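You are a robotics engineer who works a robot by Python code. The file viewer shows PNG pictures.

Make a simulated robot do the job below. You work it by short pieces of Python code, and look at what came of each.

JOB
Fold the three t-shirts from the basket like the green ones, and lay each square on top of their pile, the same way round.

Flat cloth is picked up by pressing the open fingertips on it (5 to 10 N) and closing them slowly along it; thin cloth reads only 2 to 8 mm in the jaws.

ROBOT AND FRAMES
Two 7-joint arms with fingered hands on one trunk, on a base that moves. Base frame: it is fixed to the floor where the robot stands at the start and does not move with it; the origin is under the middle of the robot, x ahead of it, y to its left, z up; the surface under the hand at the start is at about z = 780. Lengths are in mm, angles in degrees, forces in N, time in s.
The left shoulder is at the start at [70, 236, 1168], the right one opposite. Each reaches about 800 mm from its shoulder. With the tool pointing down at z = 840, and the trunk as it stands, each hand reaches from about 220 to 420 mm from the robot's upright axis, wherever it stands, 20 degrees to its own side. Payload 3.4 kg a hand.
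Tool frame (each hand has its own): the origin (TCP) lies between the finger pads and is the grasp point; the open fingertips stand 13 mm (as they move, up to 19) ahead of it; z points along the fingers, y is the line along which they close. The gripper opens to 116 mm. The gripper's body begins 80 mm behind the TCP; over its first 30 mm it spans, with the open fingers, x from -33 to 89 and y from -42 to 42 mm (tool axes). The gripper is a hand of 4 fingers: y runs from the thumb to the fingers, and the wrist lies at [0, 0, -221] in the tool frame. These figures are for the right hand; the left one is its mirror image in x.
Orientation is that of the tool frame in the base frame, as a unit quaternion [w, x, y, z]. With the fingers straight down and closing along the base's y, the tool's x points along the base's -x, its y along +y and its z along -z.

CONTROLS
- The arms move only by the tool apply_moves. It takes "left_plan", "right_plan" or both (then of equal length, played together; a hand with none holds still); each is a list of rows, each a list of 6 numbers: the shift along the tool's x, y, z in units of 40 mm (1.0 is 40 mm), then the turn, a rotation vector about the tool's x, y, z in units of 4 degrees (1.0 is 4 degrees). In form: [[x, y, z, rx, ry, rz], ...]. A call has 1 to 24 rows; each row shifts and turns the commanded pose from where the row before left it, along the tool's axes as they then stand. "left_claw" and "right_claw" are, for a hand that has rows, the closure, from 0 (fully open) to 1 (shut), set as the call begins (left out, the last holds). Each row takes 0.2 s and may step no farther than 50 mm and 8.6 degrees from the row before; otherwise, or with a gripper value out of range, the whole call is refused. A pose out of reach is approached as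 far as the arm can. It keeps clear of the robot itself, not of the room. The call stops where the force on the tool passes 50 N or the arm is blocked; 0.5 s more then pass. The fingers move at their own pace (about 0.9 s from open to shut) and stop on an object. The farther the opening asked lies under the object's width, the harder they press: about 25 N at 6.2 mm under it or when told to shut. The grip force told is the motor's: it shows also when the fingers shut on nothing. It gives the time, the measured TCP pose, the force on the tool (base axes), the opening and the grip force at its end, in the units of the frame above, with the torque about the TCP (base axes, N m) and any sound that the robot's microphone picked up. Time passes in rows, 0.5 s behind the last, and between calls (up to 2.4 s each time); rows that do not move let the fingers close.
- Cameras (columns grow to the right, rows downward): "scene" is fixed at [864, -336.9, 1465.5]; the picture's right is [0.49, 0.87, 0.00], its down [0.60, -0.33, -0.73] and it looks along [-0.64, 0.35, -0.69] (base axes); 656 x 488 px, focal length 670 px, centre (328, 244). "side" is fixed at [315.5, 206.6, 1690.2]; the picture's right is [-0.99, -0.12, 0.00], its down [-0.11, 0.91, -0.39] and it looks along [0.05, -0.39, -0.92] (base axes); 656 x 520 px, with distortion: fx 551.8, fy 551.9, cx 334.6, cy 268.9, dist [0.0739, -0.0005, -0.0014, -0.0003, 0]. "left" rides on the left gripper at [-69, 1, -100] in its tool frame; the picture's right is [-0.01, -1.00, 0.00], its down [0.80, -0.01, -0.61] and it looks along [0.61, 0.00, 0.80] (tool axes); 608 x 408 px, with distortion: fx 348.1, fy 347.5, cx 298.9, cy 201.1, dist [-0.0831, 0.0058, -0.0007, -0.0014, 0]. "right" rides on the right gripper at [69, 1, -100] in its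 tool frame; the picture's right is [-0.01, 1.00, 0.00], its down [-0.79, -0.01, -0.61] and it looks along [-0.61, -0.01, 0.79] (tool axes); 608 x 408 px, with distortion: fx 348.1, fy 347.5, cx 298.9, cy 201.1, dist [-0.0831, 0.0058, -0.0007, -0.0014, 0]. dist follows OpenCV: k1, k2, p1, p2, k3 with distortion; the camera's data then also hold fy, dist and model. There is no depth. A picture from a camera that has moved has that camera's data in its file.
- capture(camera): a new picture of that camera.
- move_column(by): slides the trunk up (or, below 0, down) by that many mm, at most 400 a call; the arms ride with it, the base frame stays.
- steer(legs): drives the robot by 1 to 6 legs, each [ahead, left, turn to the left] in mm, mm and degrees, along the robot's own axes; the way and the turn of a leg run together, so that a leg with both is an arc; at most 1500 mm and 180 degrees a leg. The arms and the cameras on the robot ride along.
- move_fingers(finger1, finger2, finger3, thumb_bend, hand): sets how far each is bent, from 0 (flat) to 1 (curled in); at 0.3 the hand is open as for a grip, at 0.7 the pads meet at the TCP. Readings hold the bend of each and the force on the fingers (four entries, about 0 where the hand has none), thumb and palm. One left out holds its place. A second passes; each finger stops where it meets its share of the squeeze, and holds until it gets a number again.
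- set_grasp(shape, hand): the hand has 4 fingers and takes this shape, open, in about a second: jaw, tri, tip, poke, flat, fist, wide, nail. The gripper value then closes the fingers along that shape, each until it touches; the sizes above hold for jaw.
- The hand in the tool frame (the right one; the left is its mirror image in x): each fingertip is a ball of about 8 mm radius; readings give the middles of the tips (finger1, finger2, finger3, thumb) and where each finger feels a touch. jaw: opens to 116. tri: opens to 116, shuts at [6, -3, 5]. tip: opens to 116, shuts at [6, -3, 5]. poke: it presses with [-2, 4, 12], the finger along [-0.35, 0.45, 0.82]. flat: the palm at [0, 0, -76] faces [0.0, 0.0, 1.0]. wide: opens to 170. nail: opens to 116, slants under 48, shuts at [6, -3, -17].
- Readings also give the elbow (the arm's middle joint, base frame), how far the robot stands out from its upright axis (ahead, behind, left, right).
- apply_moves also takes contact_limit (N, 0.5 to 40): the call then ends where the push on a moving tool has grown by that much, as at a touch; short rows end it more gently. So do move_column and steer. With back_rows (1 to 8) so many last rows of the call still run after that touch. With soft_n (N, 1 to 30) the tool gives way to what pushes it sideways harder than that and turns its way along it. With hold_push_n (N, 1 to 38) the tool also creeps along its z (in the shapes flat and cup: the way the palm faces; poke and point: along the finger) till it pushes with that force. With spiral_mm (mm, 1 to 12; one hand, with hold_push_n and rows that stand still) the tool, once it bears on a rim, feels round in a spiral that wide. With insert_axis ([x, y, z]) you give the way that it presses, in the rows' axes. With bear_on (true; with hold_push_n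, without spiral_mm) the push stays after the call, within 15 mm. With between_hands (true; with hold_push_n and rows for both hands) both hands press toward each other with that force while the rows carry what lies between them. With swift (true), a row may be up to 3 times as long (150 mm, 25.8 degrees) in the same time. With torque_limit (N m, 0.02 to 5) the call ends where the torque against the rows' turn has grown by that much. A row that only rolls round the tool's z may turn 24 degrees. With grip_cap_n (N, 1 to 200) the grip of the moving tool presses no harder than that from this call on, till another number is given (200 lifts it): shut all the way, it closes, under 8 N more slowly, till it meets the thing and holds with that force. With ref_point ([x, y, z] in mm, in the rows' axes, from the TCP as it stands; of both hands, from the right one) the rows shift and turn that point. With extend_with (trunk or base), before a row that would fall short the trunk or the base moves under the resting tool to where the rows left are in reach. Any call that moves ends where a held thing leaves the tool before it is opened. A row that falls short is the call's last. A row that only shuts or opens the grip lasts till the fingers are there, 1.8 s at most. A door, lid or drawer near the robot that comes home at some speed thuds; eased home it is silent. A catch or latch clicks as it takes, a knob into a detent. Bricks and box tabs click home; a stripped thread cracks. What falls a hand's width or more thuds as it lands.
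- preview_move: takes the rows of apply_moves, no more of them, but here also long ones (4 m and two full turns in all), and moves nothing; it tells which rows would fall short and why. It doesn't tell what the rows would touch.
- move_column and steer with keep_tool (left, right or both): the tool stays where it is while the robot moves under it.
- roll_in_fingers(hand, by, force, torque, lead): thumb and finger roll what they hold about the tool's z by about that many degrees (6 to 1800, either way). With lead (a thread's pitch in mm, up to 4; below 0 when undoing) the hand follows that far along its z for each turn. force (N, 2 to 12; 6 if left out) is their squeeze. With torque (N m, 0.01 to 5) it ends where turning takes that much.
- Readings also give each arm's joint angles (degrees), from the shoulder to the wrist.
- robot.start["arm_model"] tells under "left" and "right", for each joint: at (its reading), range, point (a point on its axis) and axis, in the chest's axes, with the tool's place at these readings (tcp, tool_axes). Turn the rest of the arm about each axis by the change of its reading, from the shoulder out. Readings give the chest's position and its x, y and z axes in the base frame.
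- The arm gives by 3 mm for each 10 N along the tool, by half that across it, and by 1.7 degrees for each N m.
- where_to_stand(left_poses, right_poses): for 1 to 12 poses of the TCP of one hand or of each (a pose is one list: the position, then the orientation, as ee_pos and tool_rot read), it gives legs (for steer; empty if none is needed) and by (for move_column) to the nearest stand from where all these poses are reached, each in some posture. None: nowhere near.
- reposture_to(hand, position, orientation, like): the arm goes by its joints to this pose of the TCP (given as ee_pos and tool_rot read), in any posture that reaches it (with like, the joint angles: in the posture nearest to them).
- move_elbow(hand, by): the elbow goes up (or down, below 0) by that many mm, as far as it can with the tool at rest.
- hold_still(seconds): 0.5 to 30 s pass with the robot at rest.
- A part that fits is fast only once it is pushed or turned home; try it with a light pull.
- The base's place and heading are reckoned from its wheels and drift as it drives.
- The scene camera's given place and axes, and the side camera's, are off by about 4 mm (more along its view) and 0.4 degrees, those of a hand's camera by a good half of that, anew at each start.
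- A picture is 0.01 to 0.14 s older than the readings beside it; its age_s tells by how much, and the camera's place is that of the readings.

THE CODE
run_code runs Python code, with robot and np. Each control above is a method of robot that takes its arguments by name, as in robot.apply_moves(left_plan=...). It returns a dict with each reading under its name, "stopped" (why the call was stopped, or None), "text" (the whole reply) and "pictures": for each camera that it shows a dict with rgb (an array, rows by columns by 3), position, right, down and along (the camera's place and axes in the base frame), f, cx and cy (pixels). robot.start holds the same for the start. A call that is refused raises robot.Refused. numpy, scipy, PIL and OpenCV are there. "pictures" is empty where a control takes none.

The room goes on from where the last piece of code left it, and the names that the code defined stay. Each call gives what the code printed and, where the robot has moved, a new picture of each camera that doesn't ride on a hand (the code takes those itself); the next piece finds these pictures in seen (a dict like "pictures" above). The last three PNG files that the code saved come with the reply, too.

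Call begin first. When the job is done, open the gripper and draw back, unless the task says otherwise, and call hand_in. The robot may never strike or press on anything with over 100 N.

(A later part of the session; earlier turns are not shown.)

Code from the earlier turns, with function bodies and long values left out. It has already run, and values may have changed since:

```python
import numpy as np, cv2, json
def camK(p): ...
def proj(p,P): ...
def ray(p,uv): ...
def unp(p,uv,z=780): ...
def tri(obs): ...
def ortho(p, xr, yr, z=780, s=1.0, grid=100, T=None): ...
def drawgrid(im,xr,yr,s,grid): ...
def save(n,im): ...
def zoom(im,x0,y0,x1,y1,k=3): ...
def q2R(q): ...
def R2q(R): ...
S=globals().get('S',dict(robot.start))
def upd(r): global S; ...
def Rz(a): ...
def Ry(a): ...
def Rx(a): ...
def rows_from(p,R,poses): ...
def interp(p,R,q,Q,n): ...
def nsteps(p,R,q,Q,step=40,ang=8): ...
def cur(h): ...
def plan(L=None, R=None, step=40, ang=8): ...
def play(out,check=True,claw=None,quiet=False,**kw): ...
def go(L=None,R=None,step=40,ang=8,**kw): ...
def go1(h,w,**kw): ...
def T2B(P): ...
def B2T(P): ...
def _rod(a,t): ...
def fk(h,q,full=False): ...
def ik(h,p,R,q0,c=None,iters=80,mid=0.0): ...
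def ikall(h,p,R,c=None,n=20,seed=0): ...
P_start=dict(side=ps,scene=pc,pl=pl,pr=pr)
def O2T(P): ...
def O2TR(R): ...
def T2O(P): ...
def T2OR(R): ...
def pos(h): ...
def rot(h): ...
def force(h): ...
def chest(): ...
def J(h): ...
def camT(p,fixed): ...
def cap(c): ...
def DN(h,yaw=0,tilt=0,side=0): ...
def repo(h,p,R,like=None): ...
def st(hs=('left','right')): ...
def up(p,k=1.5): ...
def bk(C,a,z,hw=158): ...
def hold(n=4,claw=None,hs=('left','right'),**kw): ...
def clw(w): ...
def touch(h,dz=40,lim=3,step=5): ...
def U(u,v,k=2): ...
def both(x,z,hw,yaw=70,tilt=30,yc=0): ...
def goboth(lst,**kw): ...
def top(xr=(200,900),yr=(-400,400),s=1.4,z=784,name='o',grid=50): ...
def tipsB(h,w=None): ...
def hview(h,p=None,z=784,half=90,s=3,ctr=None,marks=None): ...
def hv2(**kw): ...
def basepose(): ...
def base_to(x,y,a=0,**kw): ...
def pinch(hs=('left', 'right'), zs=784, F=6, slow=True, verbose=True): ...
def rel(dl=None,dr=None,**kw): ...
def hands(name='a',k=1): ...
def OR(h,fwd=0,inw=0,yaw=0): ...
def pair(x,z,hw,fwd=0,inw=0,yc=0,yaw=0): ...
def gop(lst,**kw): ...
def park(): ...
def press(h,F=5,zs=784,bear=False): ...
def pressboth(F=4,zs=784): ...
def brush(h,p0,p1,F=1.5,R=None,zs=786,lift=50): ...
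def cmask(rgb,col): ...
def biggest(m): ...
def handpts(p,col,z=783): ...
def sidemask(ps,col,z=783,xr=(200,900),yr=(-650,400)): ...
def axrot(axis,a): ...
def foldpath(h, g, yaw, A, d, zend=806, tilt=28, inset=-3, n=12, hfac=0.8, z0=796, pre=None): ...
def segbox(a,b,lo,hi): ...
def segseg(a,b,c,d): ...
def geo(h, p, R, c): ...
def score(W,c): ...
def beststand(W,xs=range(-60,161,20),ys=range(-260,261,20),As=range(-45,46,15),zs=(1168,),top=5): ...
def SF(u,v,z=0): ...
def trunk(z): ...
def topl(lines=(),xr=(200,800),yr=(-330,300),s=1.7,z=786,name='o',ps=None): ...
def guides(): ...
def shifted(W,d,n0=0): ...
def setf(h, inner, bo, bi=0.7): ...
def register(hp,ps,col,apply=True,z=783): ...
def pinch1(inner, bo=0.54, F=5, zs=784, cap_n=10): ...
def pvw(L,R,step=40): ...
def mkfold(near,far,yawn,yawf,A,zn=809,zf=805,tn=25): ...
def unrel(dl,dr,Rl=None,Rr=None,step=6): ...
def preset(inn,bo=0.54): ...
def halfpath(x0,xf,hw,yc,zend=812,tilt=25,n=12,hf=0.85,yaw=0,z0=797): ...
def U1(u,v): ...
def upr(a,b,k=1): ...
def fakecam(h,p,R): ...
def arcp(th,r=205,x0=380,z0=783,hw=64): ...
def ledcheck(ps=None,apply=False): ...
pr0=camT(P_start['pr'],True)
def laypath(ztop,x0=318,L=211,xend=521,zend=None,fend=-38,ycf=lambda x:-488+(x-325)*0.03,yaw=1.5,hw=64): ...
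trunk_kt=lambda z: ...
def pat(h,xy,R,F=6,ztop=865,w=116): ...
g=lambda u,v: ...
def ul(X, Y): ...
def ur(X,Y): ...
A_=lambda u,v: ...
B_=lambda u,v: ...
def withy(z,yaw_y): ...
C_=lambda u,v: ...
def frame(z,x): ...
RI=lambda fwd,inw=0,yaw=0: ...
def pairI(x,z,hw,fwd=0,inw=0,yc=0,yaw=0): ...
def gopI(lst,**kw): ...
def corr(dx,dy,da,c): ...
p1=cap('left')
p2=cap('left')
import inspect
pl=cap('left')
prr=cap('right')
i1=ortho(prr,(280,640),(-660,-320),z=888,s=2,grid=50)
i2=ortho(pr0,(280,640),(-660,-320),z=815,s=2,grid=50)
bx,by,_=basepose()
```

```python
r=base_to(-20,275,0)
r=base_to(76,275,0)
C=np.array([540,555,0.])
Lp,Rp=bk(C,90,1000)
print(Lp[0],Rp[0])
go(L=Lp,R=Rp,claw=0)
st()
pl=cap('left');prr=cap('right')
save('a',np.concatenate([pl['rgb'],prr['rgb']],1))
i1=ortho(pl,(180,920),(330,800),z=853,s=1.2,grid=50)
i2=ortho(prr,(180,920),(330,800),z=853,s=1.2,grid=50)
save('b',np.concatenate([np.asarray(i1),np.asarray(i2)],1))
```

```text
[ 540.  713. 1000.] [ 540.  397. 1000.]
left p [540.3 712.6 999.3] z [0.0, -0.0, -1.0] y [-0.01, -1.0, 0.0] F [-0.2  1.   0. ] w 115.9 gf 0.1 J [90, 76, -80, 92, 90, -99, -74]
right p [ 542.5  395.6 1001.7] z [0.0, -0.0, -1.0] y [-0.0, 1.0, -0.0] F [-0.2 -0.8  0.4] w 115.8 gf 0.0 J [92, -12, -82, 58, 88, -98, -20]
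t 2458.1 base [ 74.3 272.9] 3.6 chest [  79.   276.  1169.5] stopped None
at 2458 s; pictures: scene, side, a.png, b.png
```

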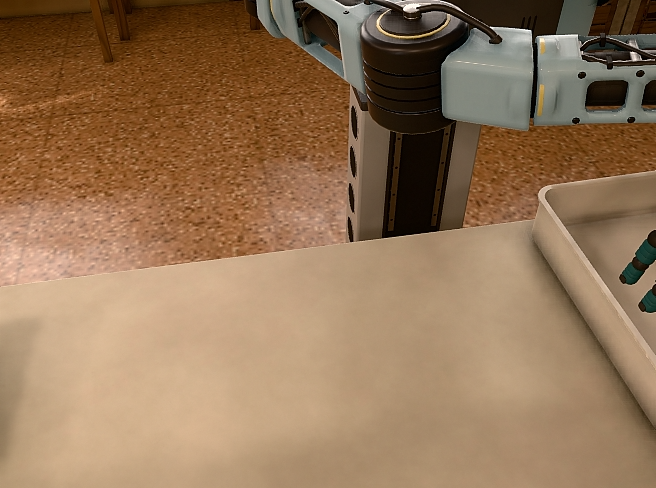

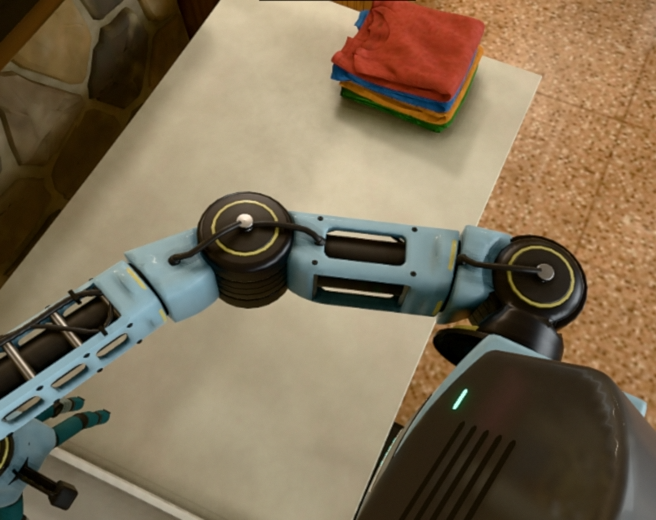

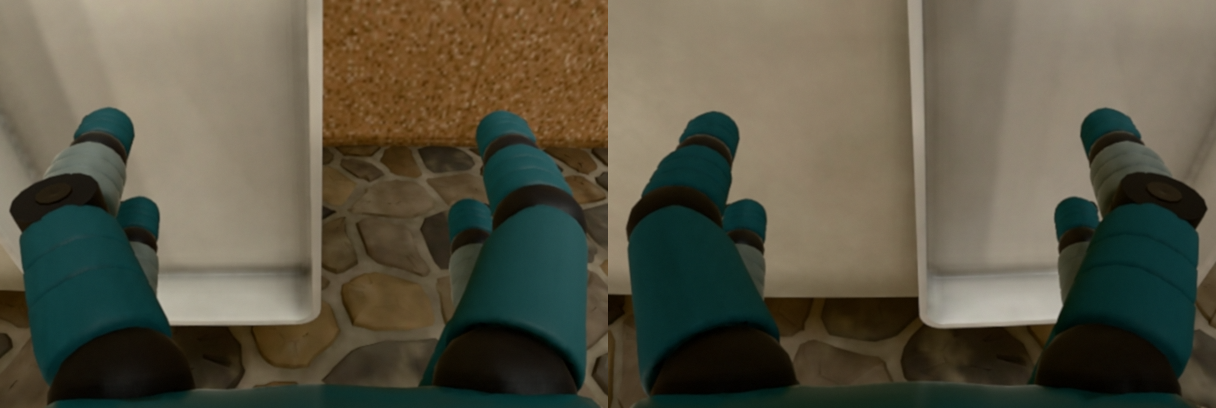

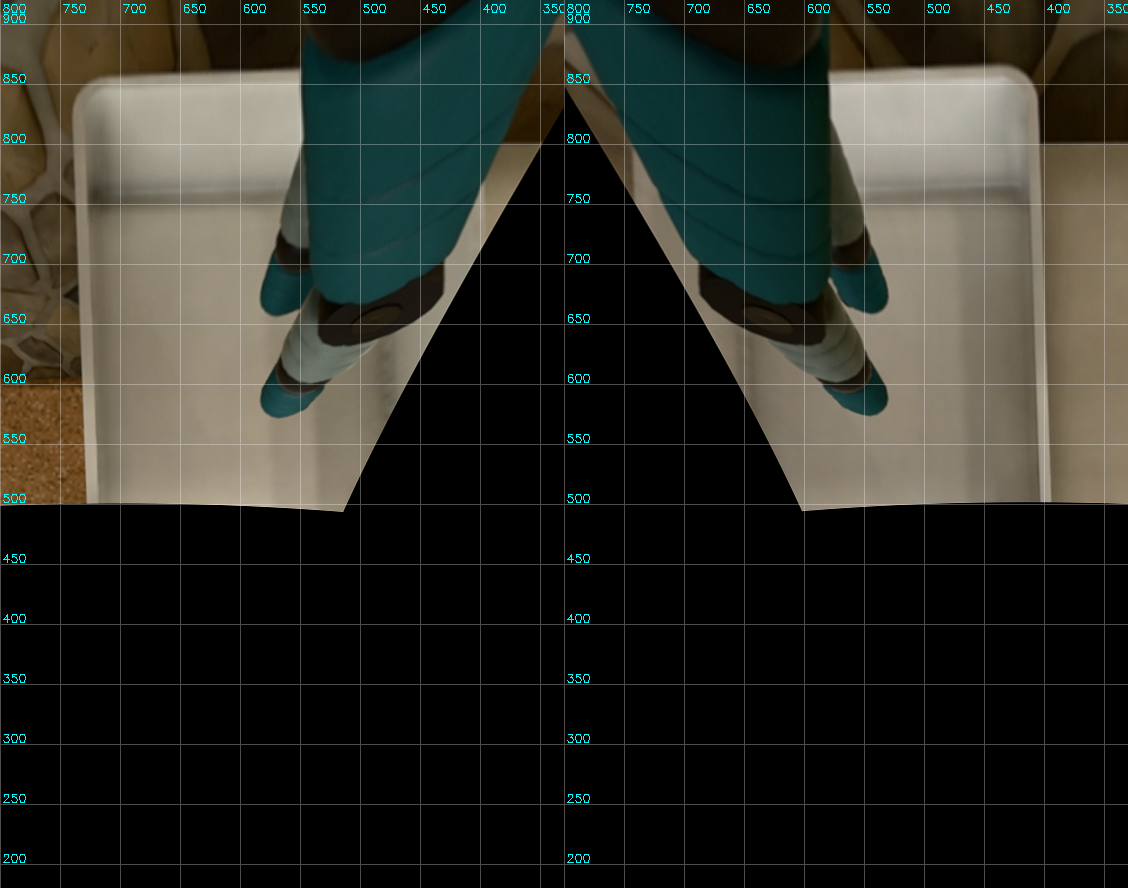

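```python
C=np.array([546,562,0.]); HW=161
Lp,Rp=bk(C,92,900,HW)
go(L=Lp,R=Rp,claw=0.6)
Lp,Rp=bk(C,92,838,HW)
go(L=Lp,R=Rp,step=15,contact_limit=8)
st()
pl=cap('left');prr=cap('right')
save('a',np.concatenate([pl['rgb'],prr['rgb']],1))
```

```text
left p [538.8 721.8 836.8] z [0.0, 0.0, -1.0] y [0.03, -1.0, -0.0] F [ 0.9 -1.3  0.5] w 45.8 gf 0.2 J [71, 74, -87, 88, 85, -75, -74]
right p [552.3 401.6 837.4] z [0.0, 0.0, -1.0] y [-0.03, 1.0, 0.0] F [-0.6 -0.6 -0.1] w 47.0 gf 0.1 J [75, -16, -92, 47, 78, -82, -28]
t 2463.2 base [ 74.3 272.9] 3.6 chest [  79.6  276.8 1173.5] stopped None
at 2463 s; pictures: scene, side, a.png
```

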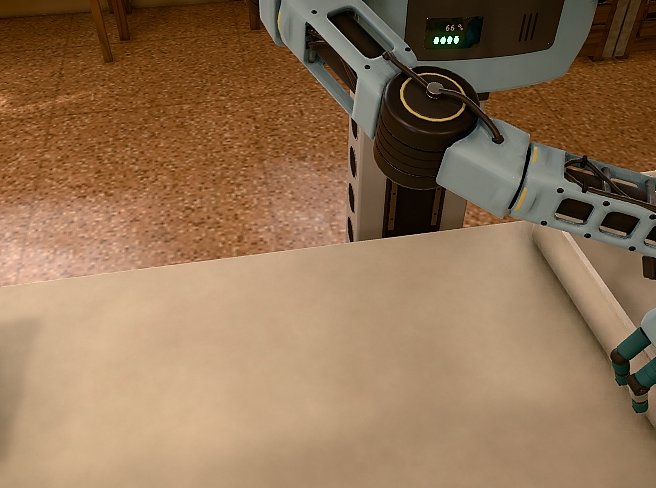

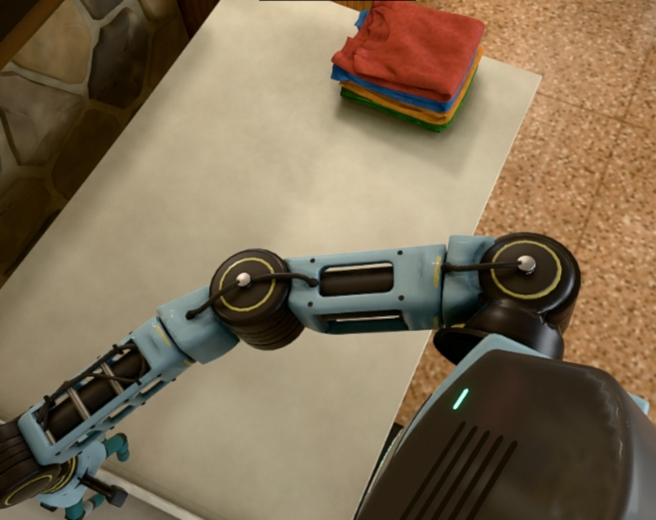

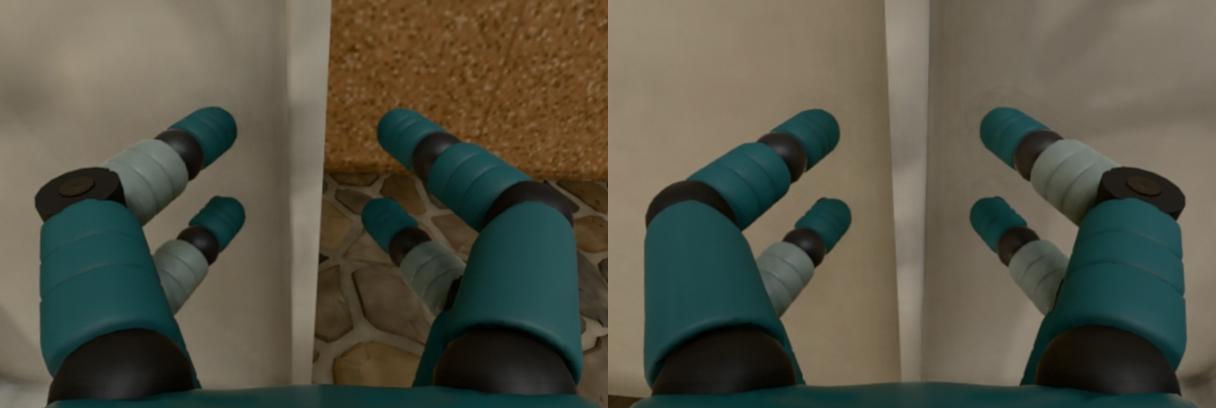

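```python
hold(5,claw=1,grip_cap_n=15); st()
Lp,Rp=bk(np.array([560,430,0.]),90,838,HW)
go(L=Lp,R=Rp,step=15,contact_limit=15)
st()
```

```text
left p [538.6 721.7 835.4] z [0.0, -0.0, -1.0] y [0.03, -1.0, 0.0] F [-0.  -3.2 -0.4] w 0.3 gf 15.0 J [71, 74, -87, 88, 85, -74, -74]
right p [551.5 401.4 836.7] z [0.0, 0.0, -1.0] y [-0.03, 1.0, 0.0] F [-0.2  2.7  0.3] w 1.3 gf 15.2 J [75, -16, -92, 47, 78, -82, -28]
t 2466.3 base [ 74.3 272.9] 3.6 chest [  79.9  277.  1173.5] stopped None
left p [561.5 590.1 836.8] z [-0.0, -0.0, -1.0] y [-0.0, -1.0, 0.0] F [ 0.3 -9.1 -0.7] w 0.0 gf 15.3 J [76, 61, -91, 95, 82, -77, -55]
right p [560.4 271.3 837. ] z [0.0, 0.0, -1.0] y [-0.0, 1.0, 0.0] F [-0.1 10.6 -0.3] w 1.1 gf 15.1 J [79, 13, -95, 79, 81, -80, -23]
t 2472.3 base [ 74.3 272.9] 3.6 chest [  80.4  275.7 1170.5] stopped None
at 2472 s; pictures: scene, side
```

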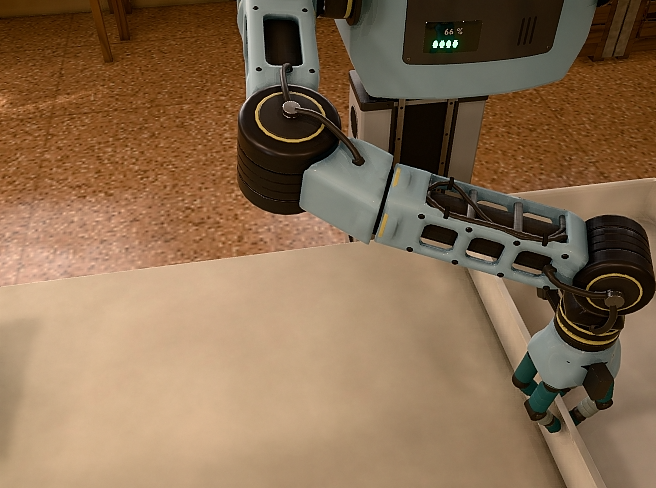

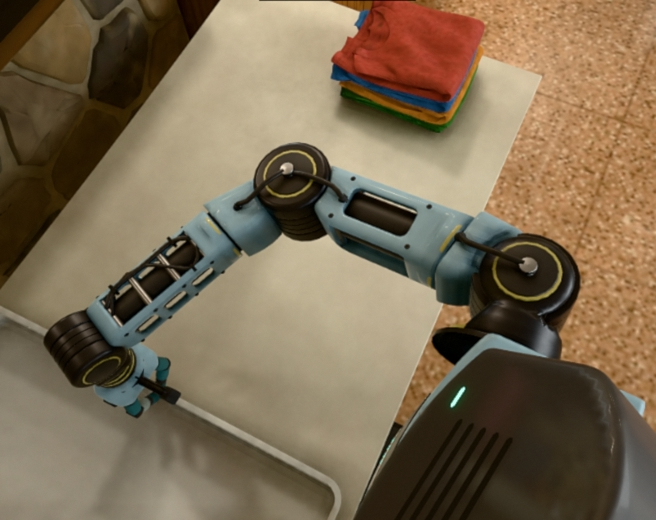

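```python
HW=158
Lp,Rp=bk(np.array([560,430,0.]),90,838,HW)
go(L=Lp,R=Rp,step=15,contact_limit=15)
st()
r=upd(robot.steer(legs=[[-25,-200,0]],contact_limit=15)); st()
```

```text
left p [560.4 589.3 838.6] z [-0.0, 0.0, -1.0] y [0.0, -1.0, -0.0] F [ 0.1 -4.7 -3.2] w 0.0 gf 14.5 J [76, 61, -91, 96, 82, -78, -55]
right p [560.5 271.3 839.1] z [-0.0, -0.01, -1.0] y [-0.0, 1.0, -0.01] F [-0.7  5.2 -0.3] w 1.1 gf 14.8 J [79, 12, -95, 78, 81, -81, -23]
t 2472.9 base [ 74.3 272.9] 3.6 chest [  80.4  275.8 1170.5] stopped None
left p [533.8 390.4 839.7] z [-0.0, 0.0, -1.0] y [-0.0, -1.0, -0.0] F [ 0.5 -4.5 -2.9] w 0.0 gf 15.6 J [76, 61, -91, 96, 82, -78, -55]
right p [535.6  72.  840.3] z [-0.0, -0.01, -1.0] y [-0.0, 1.0, -0.01] F [-0.2  4.3 -3.3] w 1.1 gf 15.1 J [79, 12, -95, 78, 81, -81, -23]
t 2477.4 base [47.8 75.4] 3.6 chest [  54.7   76.8 1169.7] stopped None
at 2477 s; pictures: scene, side
```

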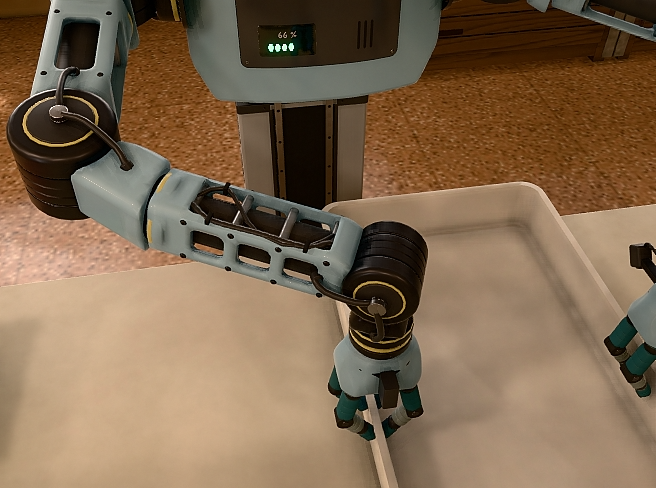

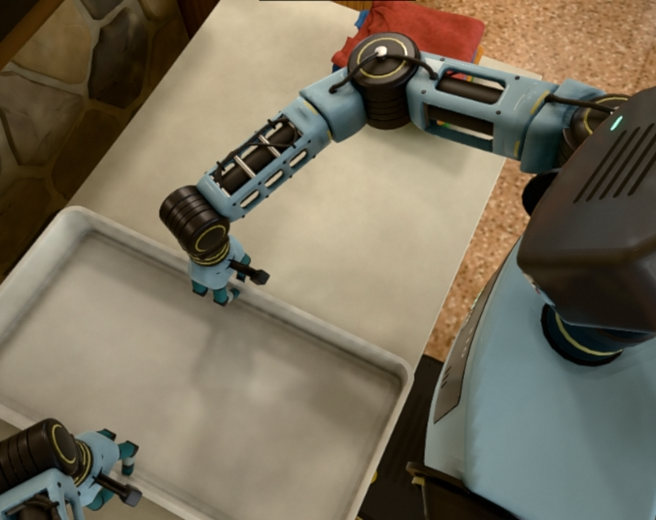

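```python
def bkpath(t):
    a=90+(7.3-90)*t
    C=np.array([535+(482-535)*t**2,231+(72-231)*t,0.])
    return bk(C,a,839,157.5)
W=[bkpath(t) for t in np.linspace(0.05,0.5,10)]
go(L=[w[0] for w in W],R=[w[1] for w in W],step=15,ang=5,contact_limit=15)
st()
print({k:v for k,v in S.items() if 'elbow' in k})
```

```text
left p [626.1 271.4 840.1] z [0.0, 0.0, -1.0] y [-0.66, -0.75, 0.0] F [ 2.3  0.9 -3.6] w 0.4 gf 15.4 J [78, 31, -89, 67, 82, -80, -94]
right p [417.6  33.3 837.2] z [0.0, -0.0, -1.0] y [0.66, 0.75, 0.0] F [-3.1 -2.  -3.5] w 1.2 gf 14.8 J [75, 28, -96, 113, 72, -84, 37]
t 2484.0 base [47.9 75.5] 3.6 chest [  55.6   75.9 1170.3] stopped None
{'left_elbow': [458.4, 321.2, 1117.5], 'right_elbow': [283.6, -350.2, 1102.0]}
at 2484 s; pictures: scene, side
```

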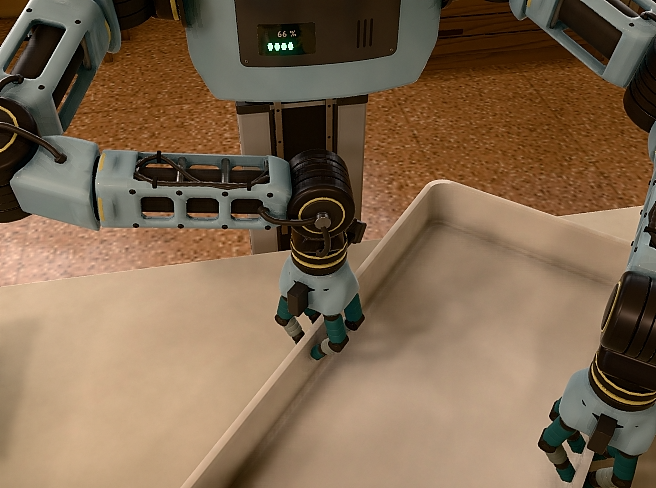

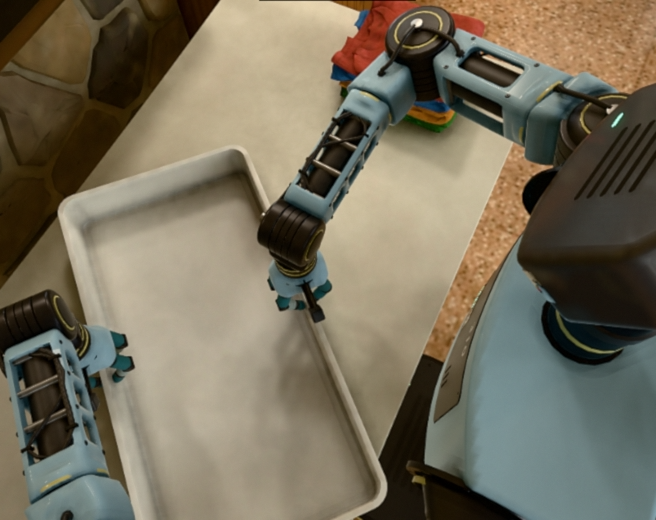

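```python
W=[bkpath(t) for t in np.linspace(0.55,1,10)]
go(L=[w[0] for w in W],R=[w[1] for w in W],step=15,ang=5,contact_limit=15)
st()
ps=cap('side'); sc=cap('scene')
import cv2
def bl(a,b): return (0.5*a.astype(float)+0.5*b).astype(np.uint8)
save('a',np.concatenate([bl(ps['rgb'],P_start['side']['rgb'])[:488],bl(sc['rgb'],P_start['scene']['rgb'])],1))
```

```text
left p [639.5  89.  837.3] z [-0.0, 0.0, -1.0] y [-0.99, -0.13, 0.0] F [ 2.3  0.5 -2.4] w 0.0 gf 14.8 J [78, -6, -90, 32, 82, -81, -134]
right p [324.8  50.6 838.6] z [-0.0, -0.0, -1.0] y [0.99, 0.12, -0.0] F [-2.4  0.6 -2.5] w 1.0 gf 15.1 J [68, 25, -95, 126, 66, -91, 95]
t 2491.9 base [47.9 75.5] 3.6 chest [  54.4   75.2 1168. ] stopped None
at 2492 s; pictures: scene, side, a.png
```

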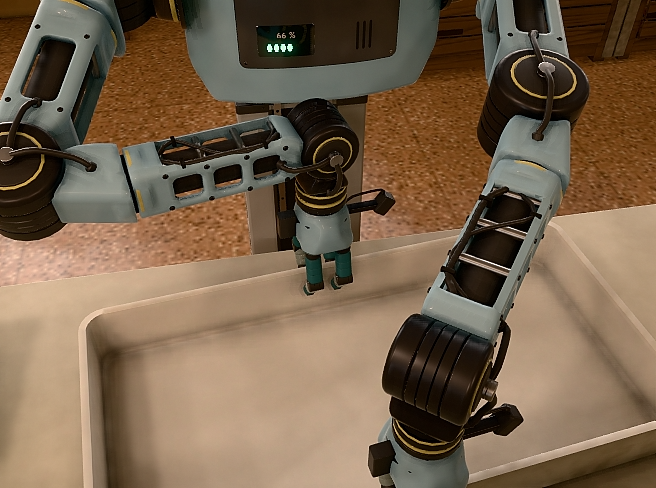

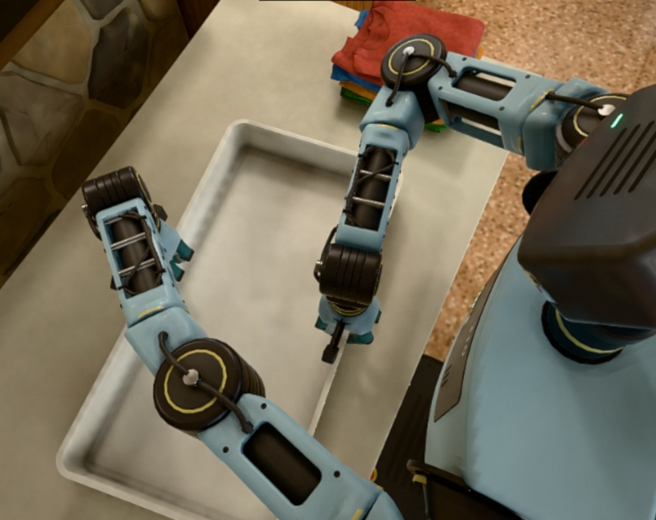

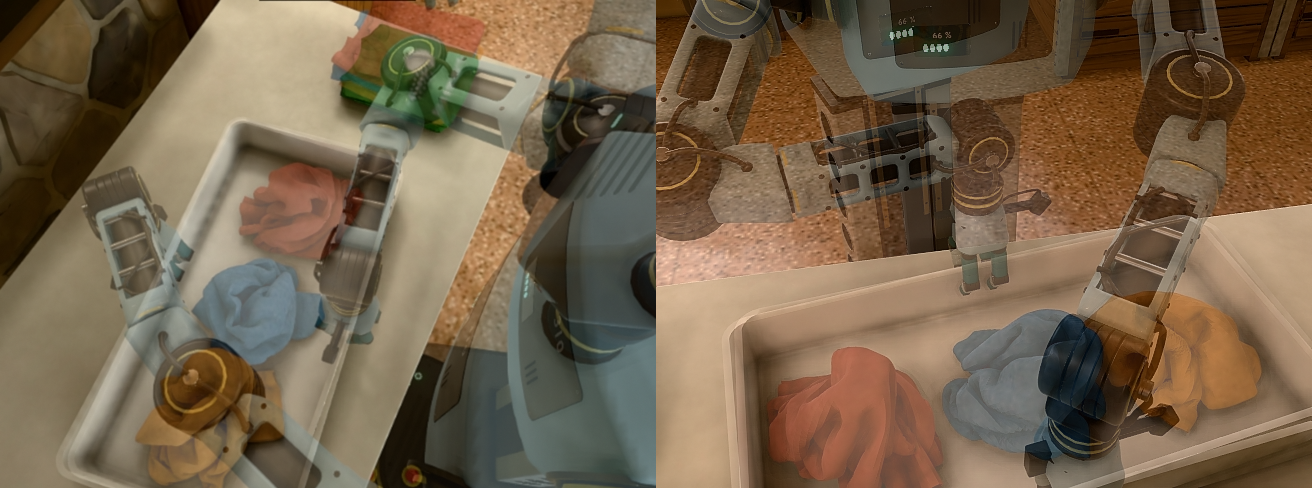

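```python
p0=camT(P_start['side'],True)
A0,B0=unp(p0,(229,119),853),unp(p0,(69,462),853)
A1,B1=unp(ps,(233,122),853),unp(ps,(57,466),853)
ang=lambda a,b:np.degrees(np.arctan2(*(b-a)[[1,0]]))
print(A0,B0,A1,B1,ang(A0,B0),ang(A1,B1))
da=ang(A0,B0)-ang(A1,B1)
C1=np.array([482,72,0.]); M0=(A0+B0)/2; M1=(A1+B1)/2
C2=M0+Rz(da)@(C1-M1); C2[2]=0; print(da,C2)
assert abs(da)<5 and np.linalg.norm(C2-C1)<25
Lp,Rp=bk(C2,7.3+da,838,157.5)
go(L=Lp,R=Rp,step=8,ang=2,contact_limit=15)
Lp,Rp=bk(C2,7.3+da,835.5,157.5)
go(L=Lp,R=Rp,step=8,ang=2,contact_limit=8); st()
hold(5,claw=0.6); st()
```

```text
[ 689.3 -214.5  853. ] [598.9 399.4 853. ] [ 679.5 -211.7  853. ] [610.6 410.4 853. ] 98.37884902221091 96.31638152209977
2.06246750011114 [482.2  59.3   0. ]
left p [637.3  84.9 837.8] z [0.0, -0.0, -1.0] y [-0.99, -0.16, -0.0] F [ 8.8  2.5 -1.2] w 0.0 gf 14.6 J [78, -6, -90, 32, 82, -80, -132]
right p [326.6  33.1 836.4] z [0.0, 0.0, -1.0] y [0.99, 0.16, 0.0] F [-7.2 -2.4  2.4] w 0.8 gf 15.0 J [68, 29, -96, 129, 65, -89, 91]
t 2493.9 base [47.9 75.5] 3.6 chest [  53.8   75.4 1168.2] stopped None
left p [634.7  85.7 836.1] z [-0.01, -0.0, -1.0] y [-0.99, -0.16, 0.01] F [-0.3 -0.2  0.2] w 46.4 gf 0.1 J [78, -6, -90, 32, 82, -81, -132]
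right p [329.8  34.1 834.1] z [0.0, 0.0, -1.0] y [0.99, 0.16, 0.0] F [ 1.1  0.3 -0.8] w 46.9 gf 0.0 J [68, 29, -96, 128, 65, -89, 91]
t 2496.8 base [47.9 75.5] 3.6 chest [  53.7   74.9 1168.9] stopped None
at 2497 s; pictures: scene, side
```

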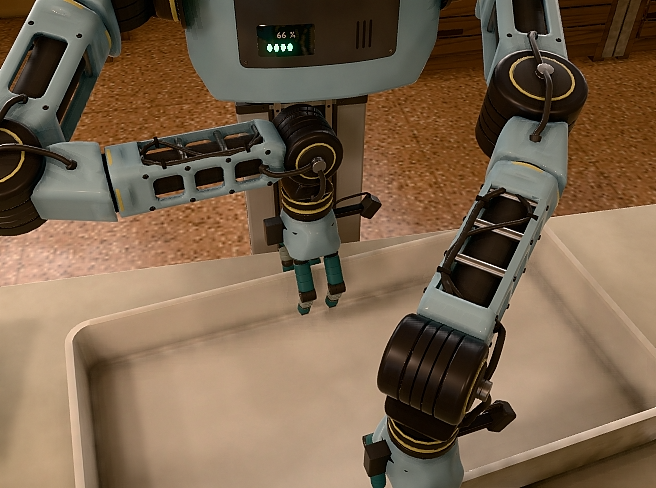

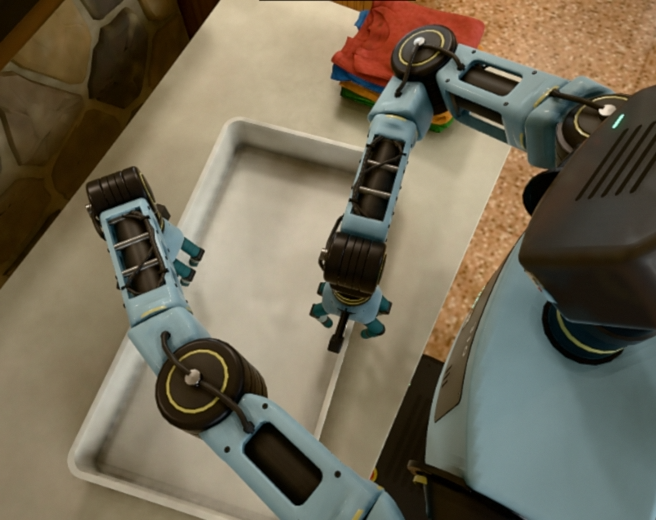

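```python
Lp,Rp=bk(C2,7.3+da,930,153)
go(L=Lp,R=Rp,step=15,contact_limit=8); st()
r=base_to(-80,75,basepose()[2])
bx,by,_=basepose()
go(L=[([bx+480,by+200,1000],DN('left',-45)),([bx+340,by+430,1060],DN('left',-30))],
   R=[([bx+360,by-200,1000],DN('right',-40)),([bx+340,by-330,1060],DN('right',10))],claw=0)
st()
ps=cap('side'); sc=cap('scene')
save('a',np.concatenate([bl(ps['rgb'],P_start['side']['rgb'])[:488],bl(sc['rgb'],P_start['scene']['rgb'])],1))
```

```text
left p [634.9  83.6 928.2] z [-0.0, -0.0, -1.0] y [-0.99, -0.16, 0.0] F [ 0.4 -0.1 -0.4] w 46.4 gf 0.0 J [88, -1, -90, 43, 88, -89, -126]
right p [329.1  34.6 929.5] z [0.0, 0.0, -1.0] y [0.99, 0.17, 0.0] F [ 0.5 -0.4  0.4] w 46.9 gf 0.1 J [78, 28, -84, 133, 82, -98, 94]
t 2501.1 base [47.9 75.5] 3.6 chest [  53.8   75.  1165.8] stopped None
left p [ 263.7  505.3 1063.4] z [0.0, -0.0, -1.0] y [-0.5, -0.86, 0.0] F [-0.3 -0.1 -0.6] w 115.6 gf 0.0 J [100, 97, -76, 117, 100, -111, -98]
right p [ 261.8 -253.4 1060.8] z [-0.0, 0.01, -1.0] y [-0.17, 0.99, 0.01] F [0.2 1.2 0.5] w 115.1 gf 0.0 J [85, 86, -61, 127, 105, -109, -56]
t 2506.2 base [-76.8  74.9] 3.4 chest [ -74.4   76.7 1165.1] stopped None
at 2506 s; pictures: scene, side, a.png
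```

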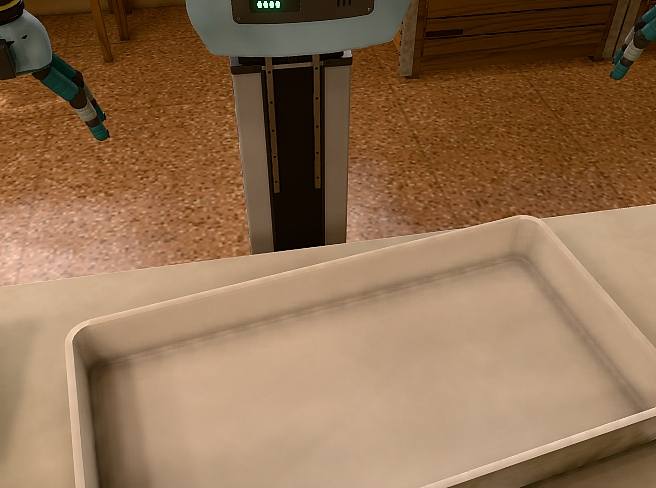

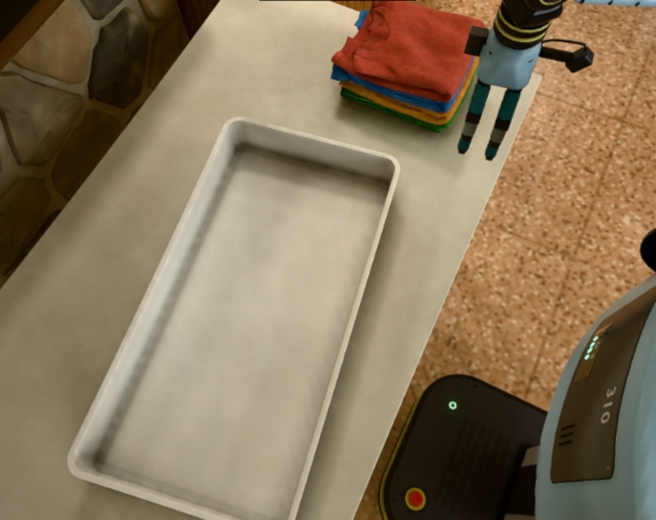

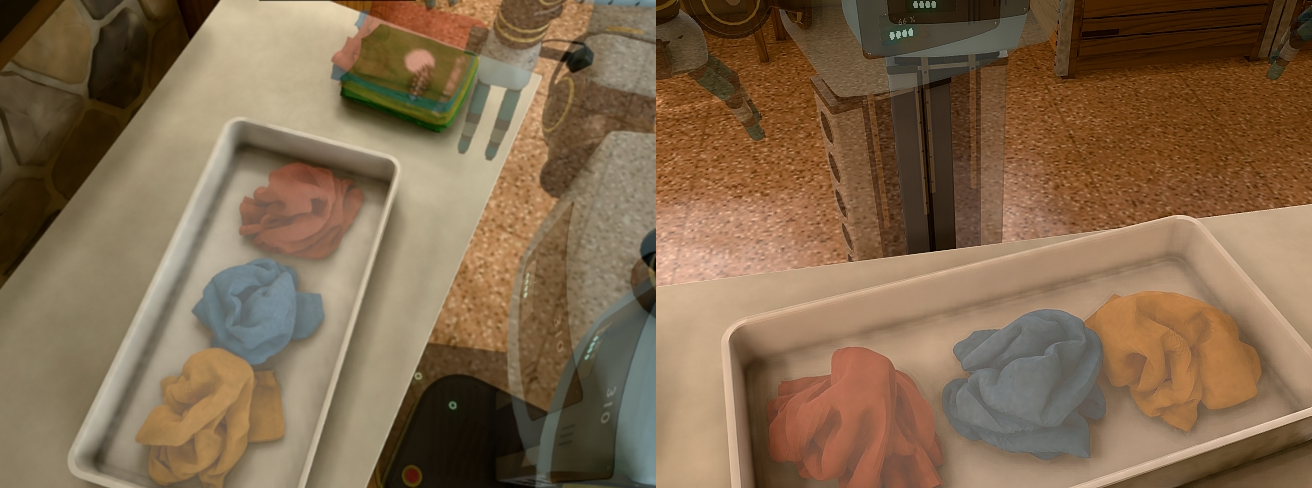

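```python
r=base_to(-80,-200,basepose()[2])
bx,by,_=basepose()
go(R=([230,-485,1000],DN('right',0,25)),claw=0)
st()
p1=cap('right')
go(R=([330,-330,1040],DN('right',-45,10)))
p2=cap('right')
st()
save('a',np.concatenate([p1['rgb'][::-1,::-1],p2['rgb'][::-1,::-1]],1))
ps=cap('side')
save('b',cv2.resize(ps['rgb'][0:160,300:520],None,fx=4,fy=4,interpolation=cv2.INTER_CUBIC))
```

```text
PREVIEW: ['right hand would fall short: row 3, 4 (row 3: joint 4 at its end (1 is at the shoulder); short by 23.0 mm and 7.0 degrees; the last pose is in reach with the trunk moved by -150.0 mm; with extend_with the robot looks for a place from which the rows are in reach)']
Traceback (most recent call last):
  File "code250", line 3, in <module>
    go(R=([230,-485,1000],DN('right',0,25)),claw=0)
    ~~^^^^^^^^^^^^^^^^^^^^^^^^^^^^^^^^^^^^^^^^^^^^^
RuntimeError: would fall short
at 2509 s; pictures: scene, side
```

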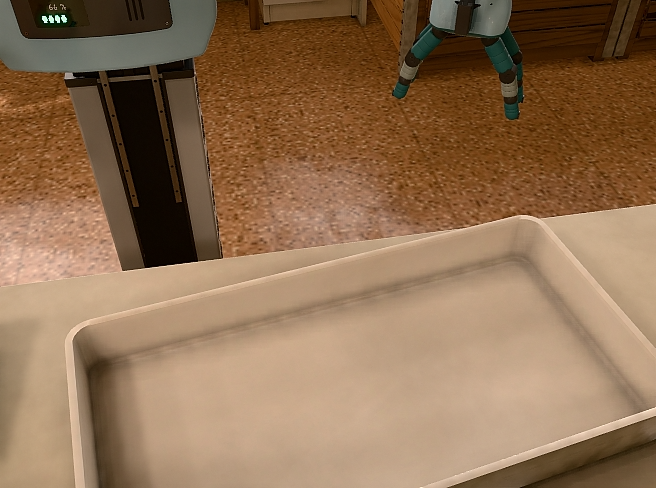

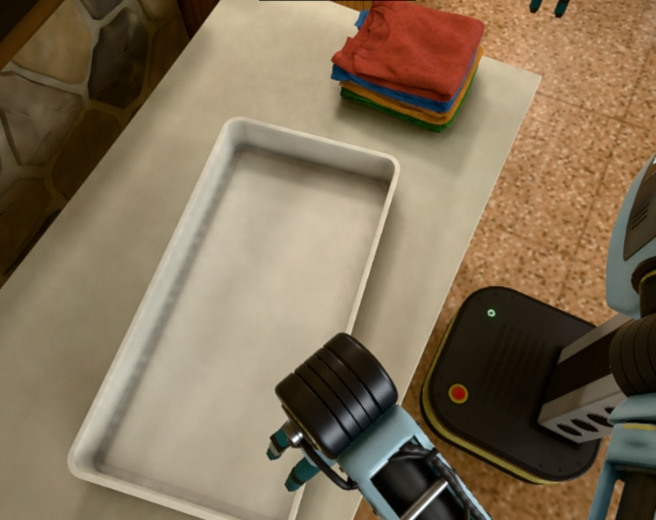

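```python
go(R=([250,-490,980],DN('right',0,0)),claw=0)
p1=cap('right')
go(R=([400,-485,1080],DN('right',0,0)))
p2=cap('right')
st()
save('a',np.concatenate([p1['rgb'][::-1,::-1],p2['rgb'][::-1,::-1]],1))
i1=ortho(p2,(280,640),(-660,-320),z=885,s=2,grid=50)
i2=ortho(pr0,(280,640),(-660,-320),z=815,s=2,grid=50)
save('b',np.concatenate([np.asarray(i1),np.asarray(i2)],1))
save('c',cv2.resize(seen['side']['rgb'][0:160,300:520],None,fx=4,fy=4,interpolation=cv2.INTER_CUBIC))
```

```text
left p [ 258.2  225.2 1062.5] z [0.0, 0.0, -1.0] y [-0.5, -0.87, -0.0] F [ 0.1  0.2 -0.2] w 115.6 gf 0.1 J [101, 97, -78, 118, 100, -110, -98]
right p [ 400.5 -483.5 1078.2] z [-0.01, -0.0, -1.0] y [-0.0, 1.0, -0.0] F [-0.1  0.4  0.5] w 115.1 gf 0.1 J [94, 55, -72, 95, 94, -111, -49]
t 2511.4 base [ -77.1 -206.2] 3.1 chest [ -78.3 -204.5 1171.1] stopped None
at 2511 s; pictures: scene, side, a.png, b.png, c.png
```

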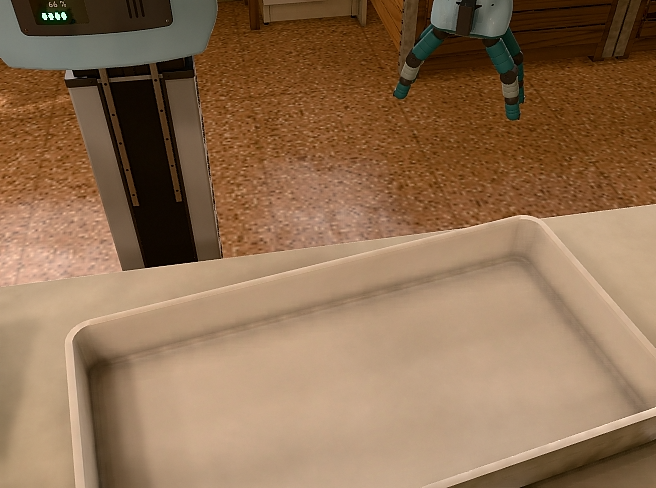

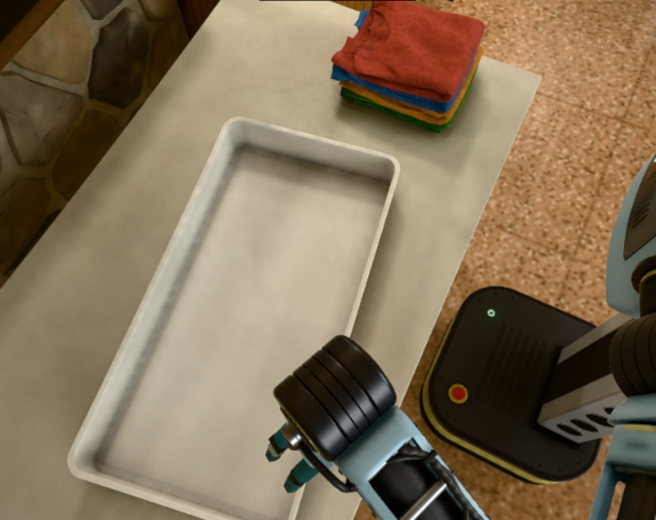

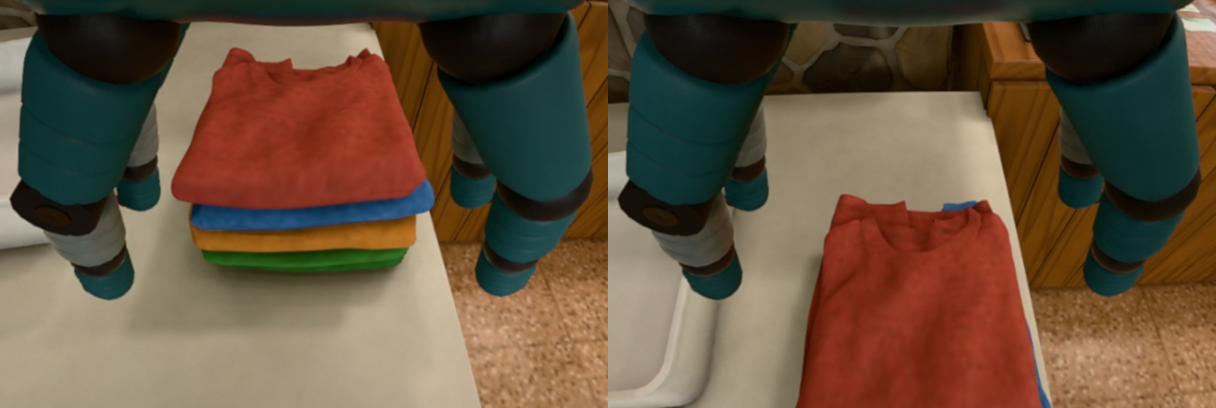

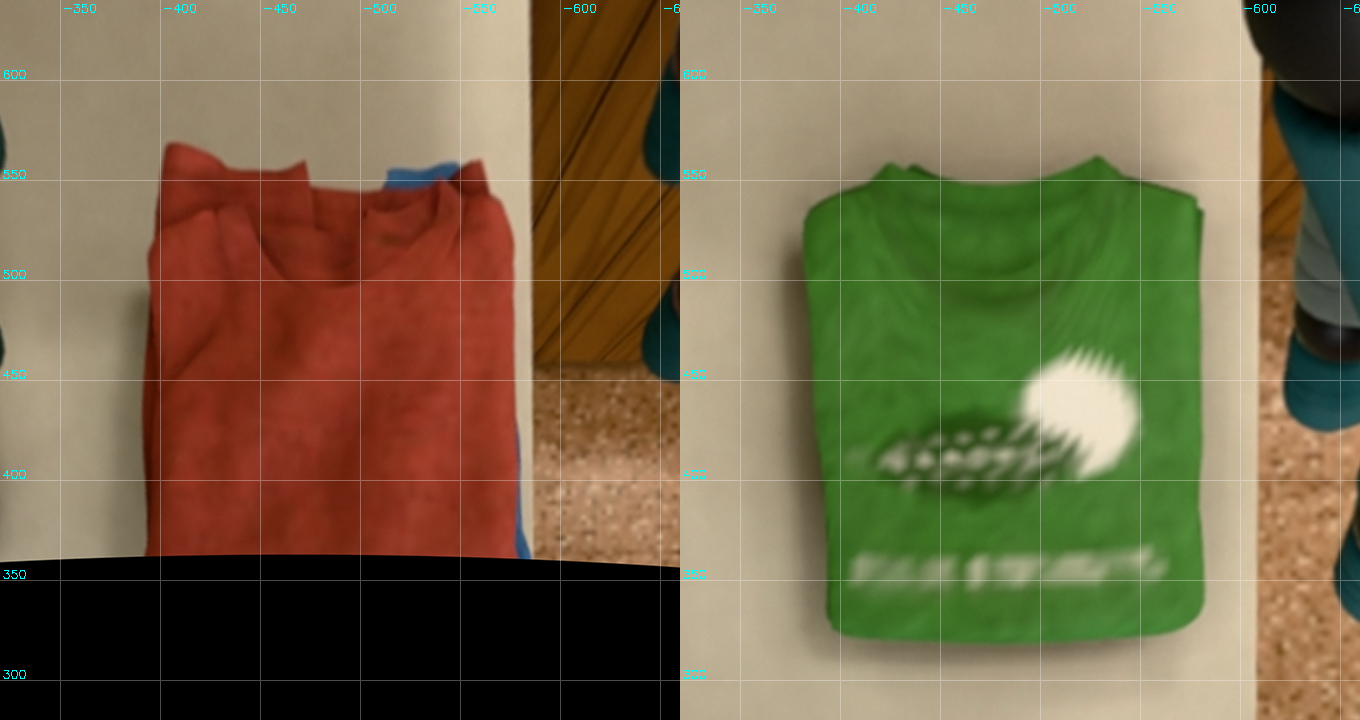

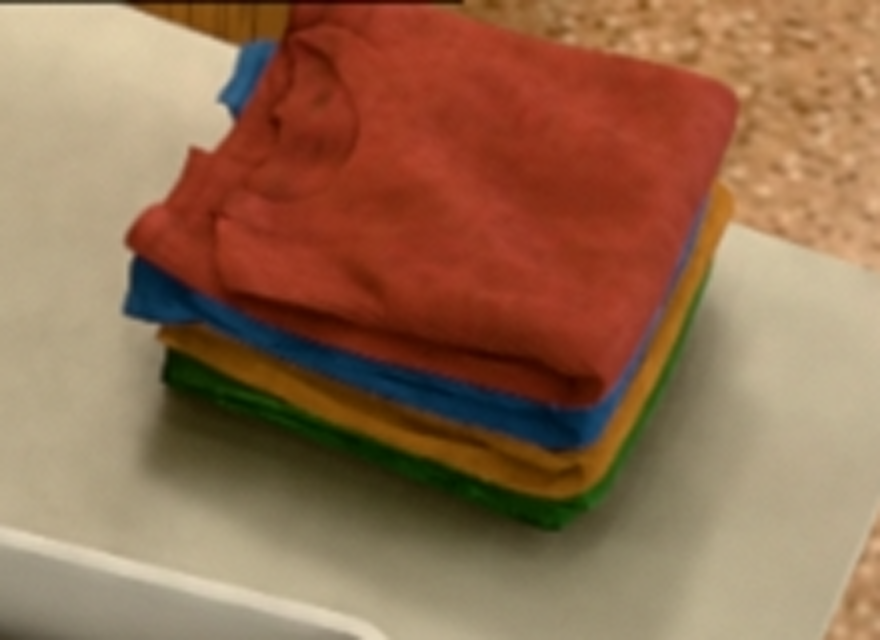

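```python
go(R=([280,-485,1080],DN('right',0,0)),claw=0)
r=base_to(-220,-60,basepose()[2])
upd(robot.hold_still(seconds=5)); st()
```

```text
left p [ 110.   372.2 1063.4] z [0.0, 0.0, -1.0] y [-0.5, -0.87, 0.0] F [-0.8  0.3 -0.6] w 115.6 gf 0.0 J [101, 97, -78, 118, 100, -110, -98]
right p [ 131.4 -333.4 1079.9] z [0.0, 0.0, -1.0] y [0.0, 1.0, 0.0] F [ 0.3  0.1 -0.2] w 115.1 gf 0.2 J [95, 74, -68, 125, 107, -110, -35]
t 2519.9 base [-227.   -59.7] 3.7 chest [-225.7  -57.9 1171. ] stopped None
at 2520 s; pictures: scene, side
```

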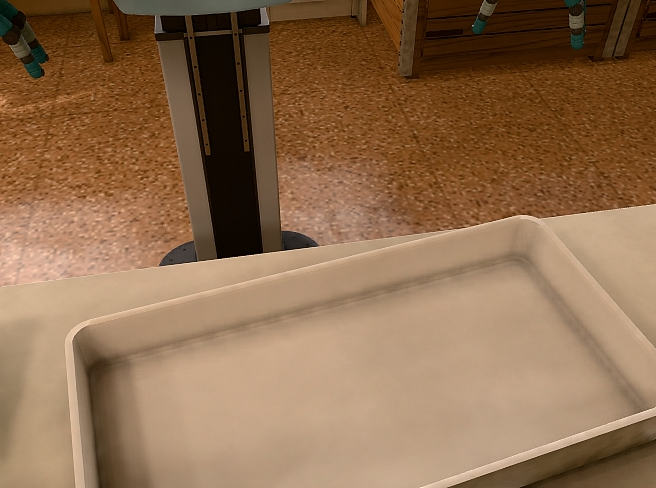

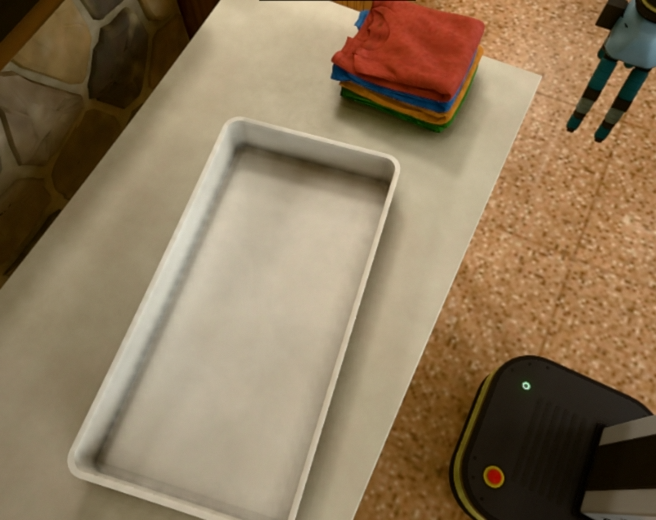

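Request:
hand_in()

```text
Handed in.
```

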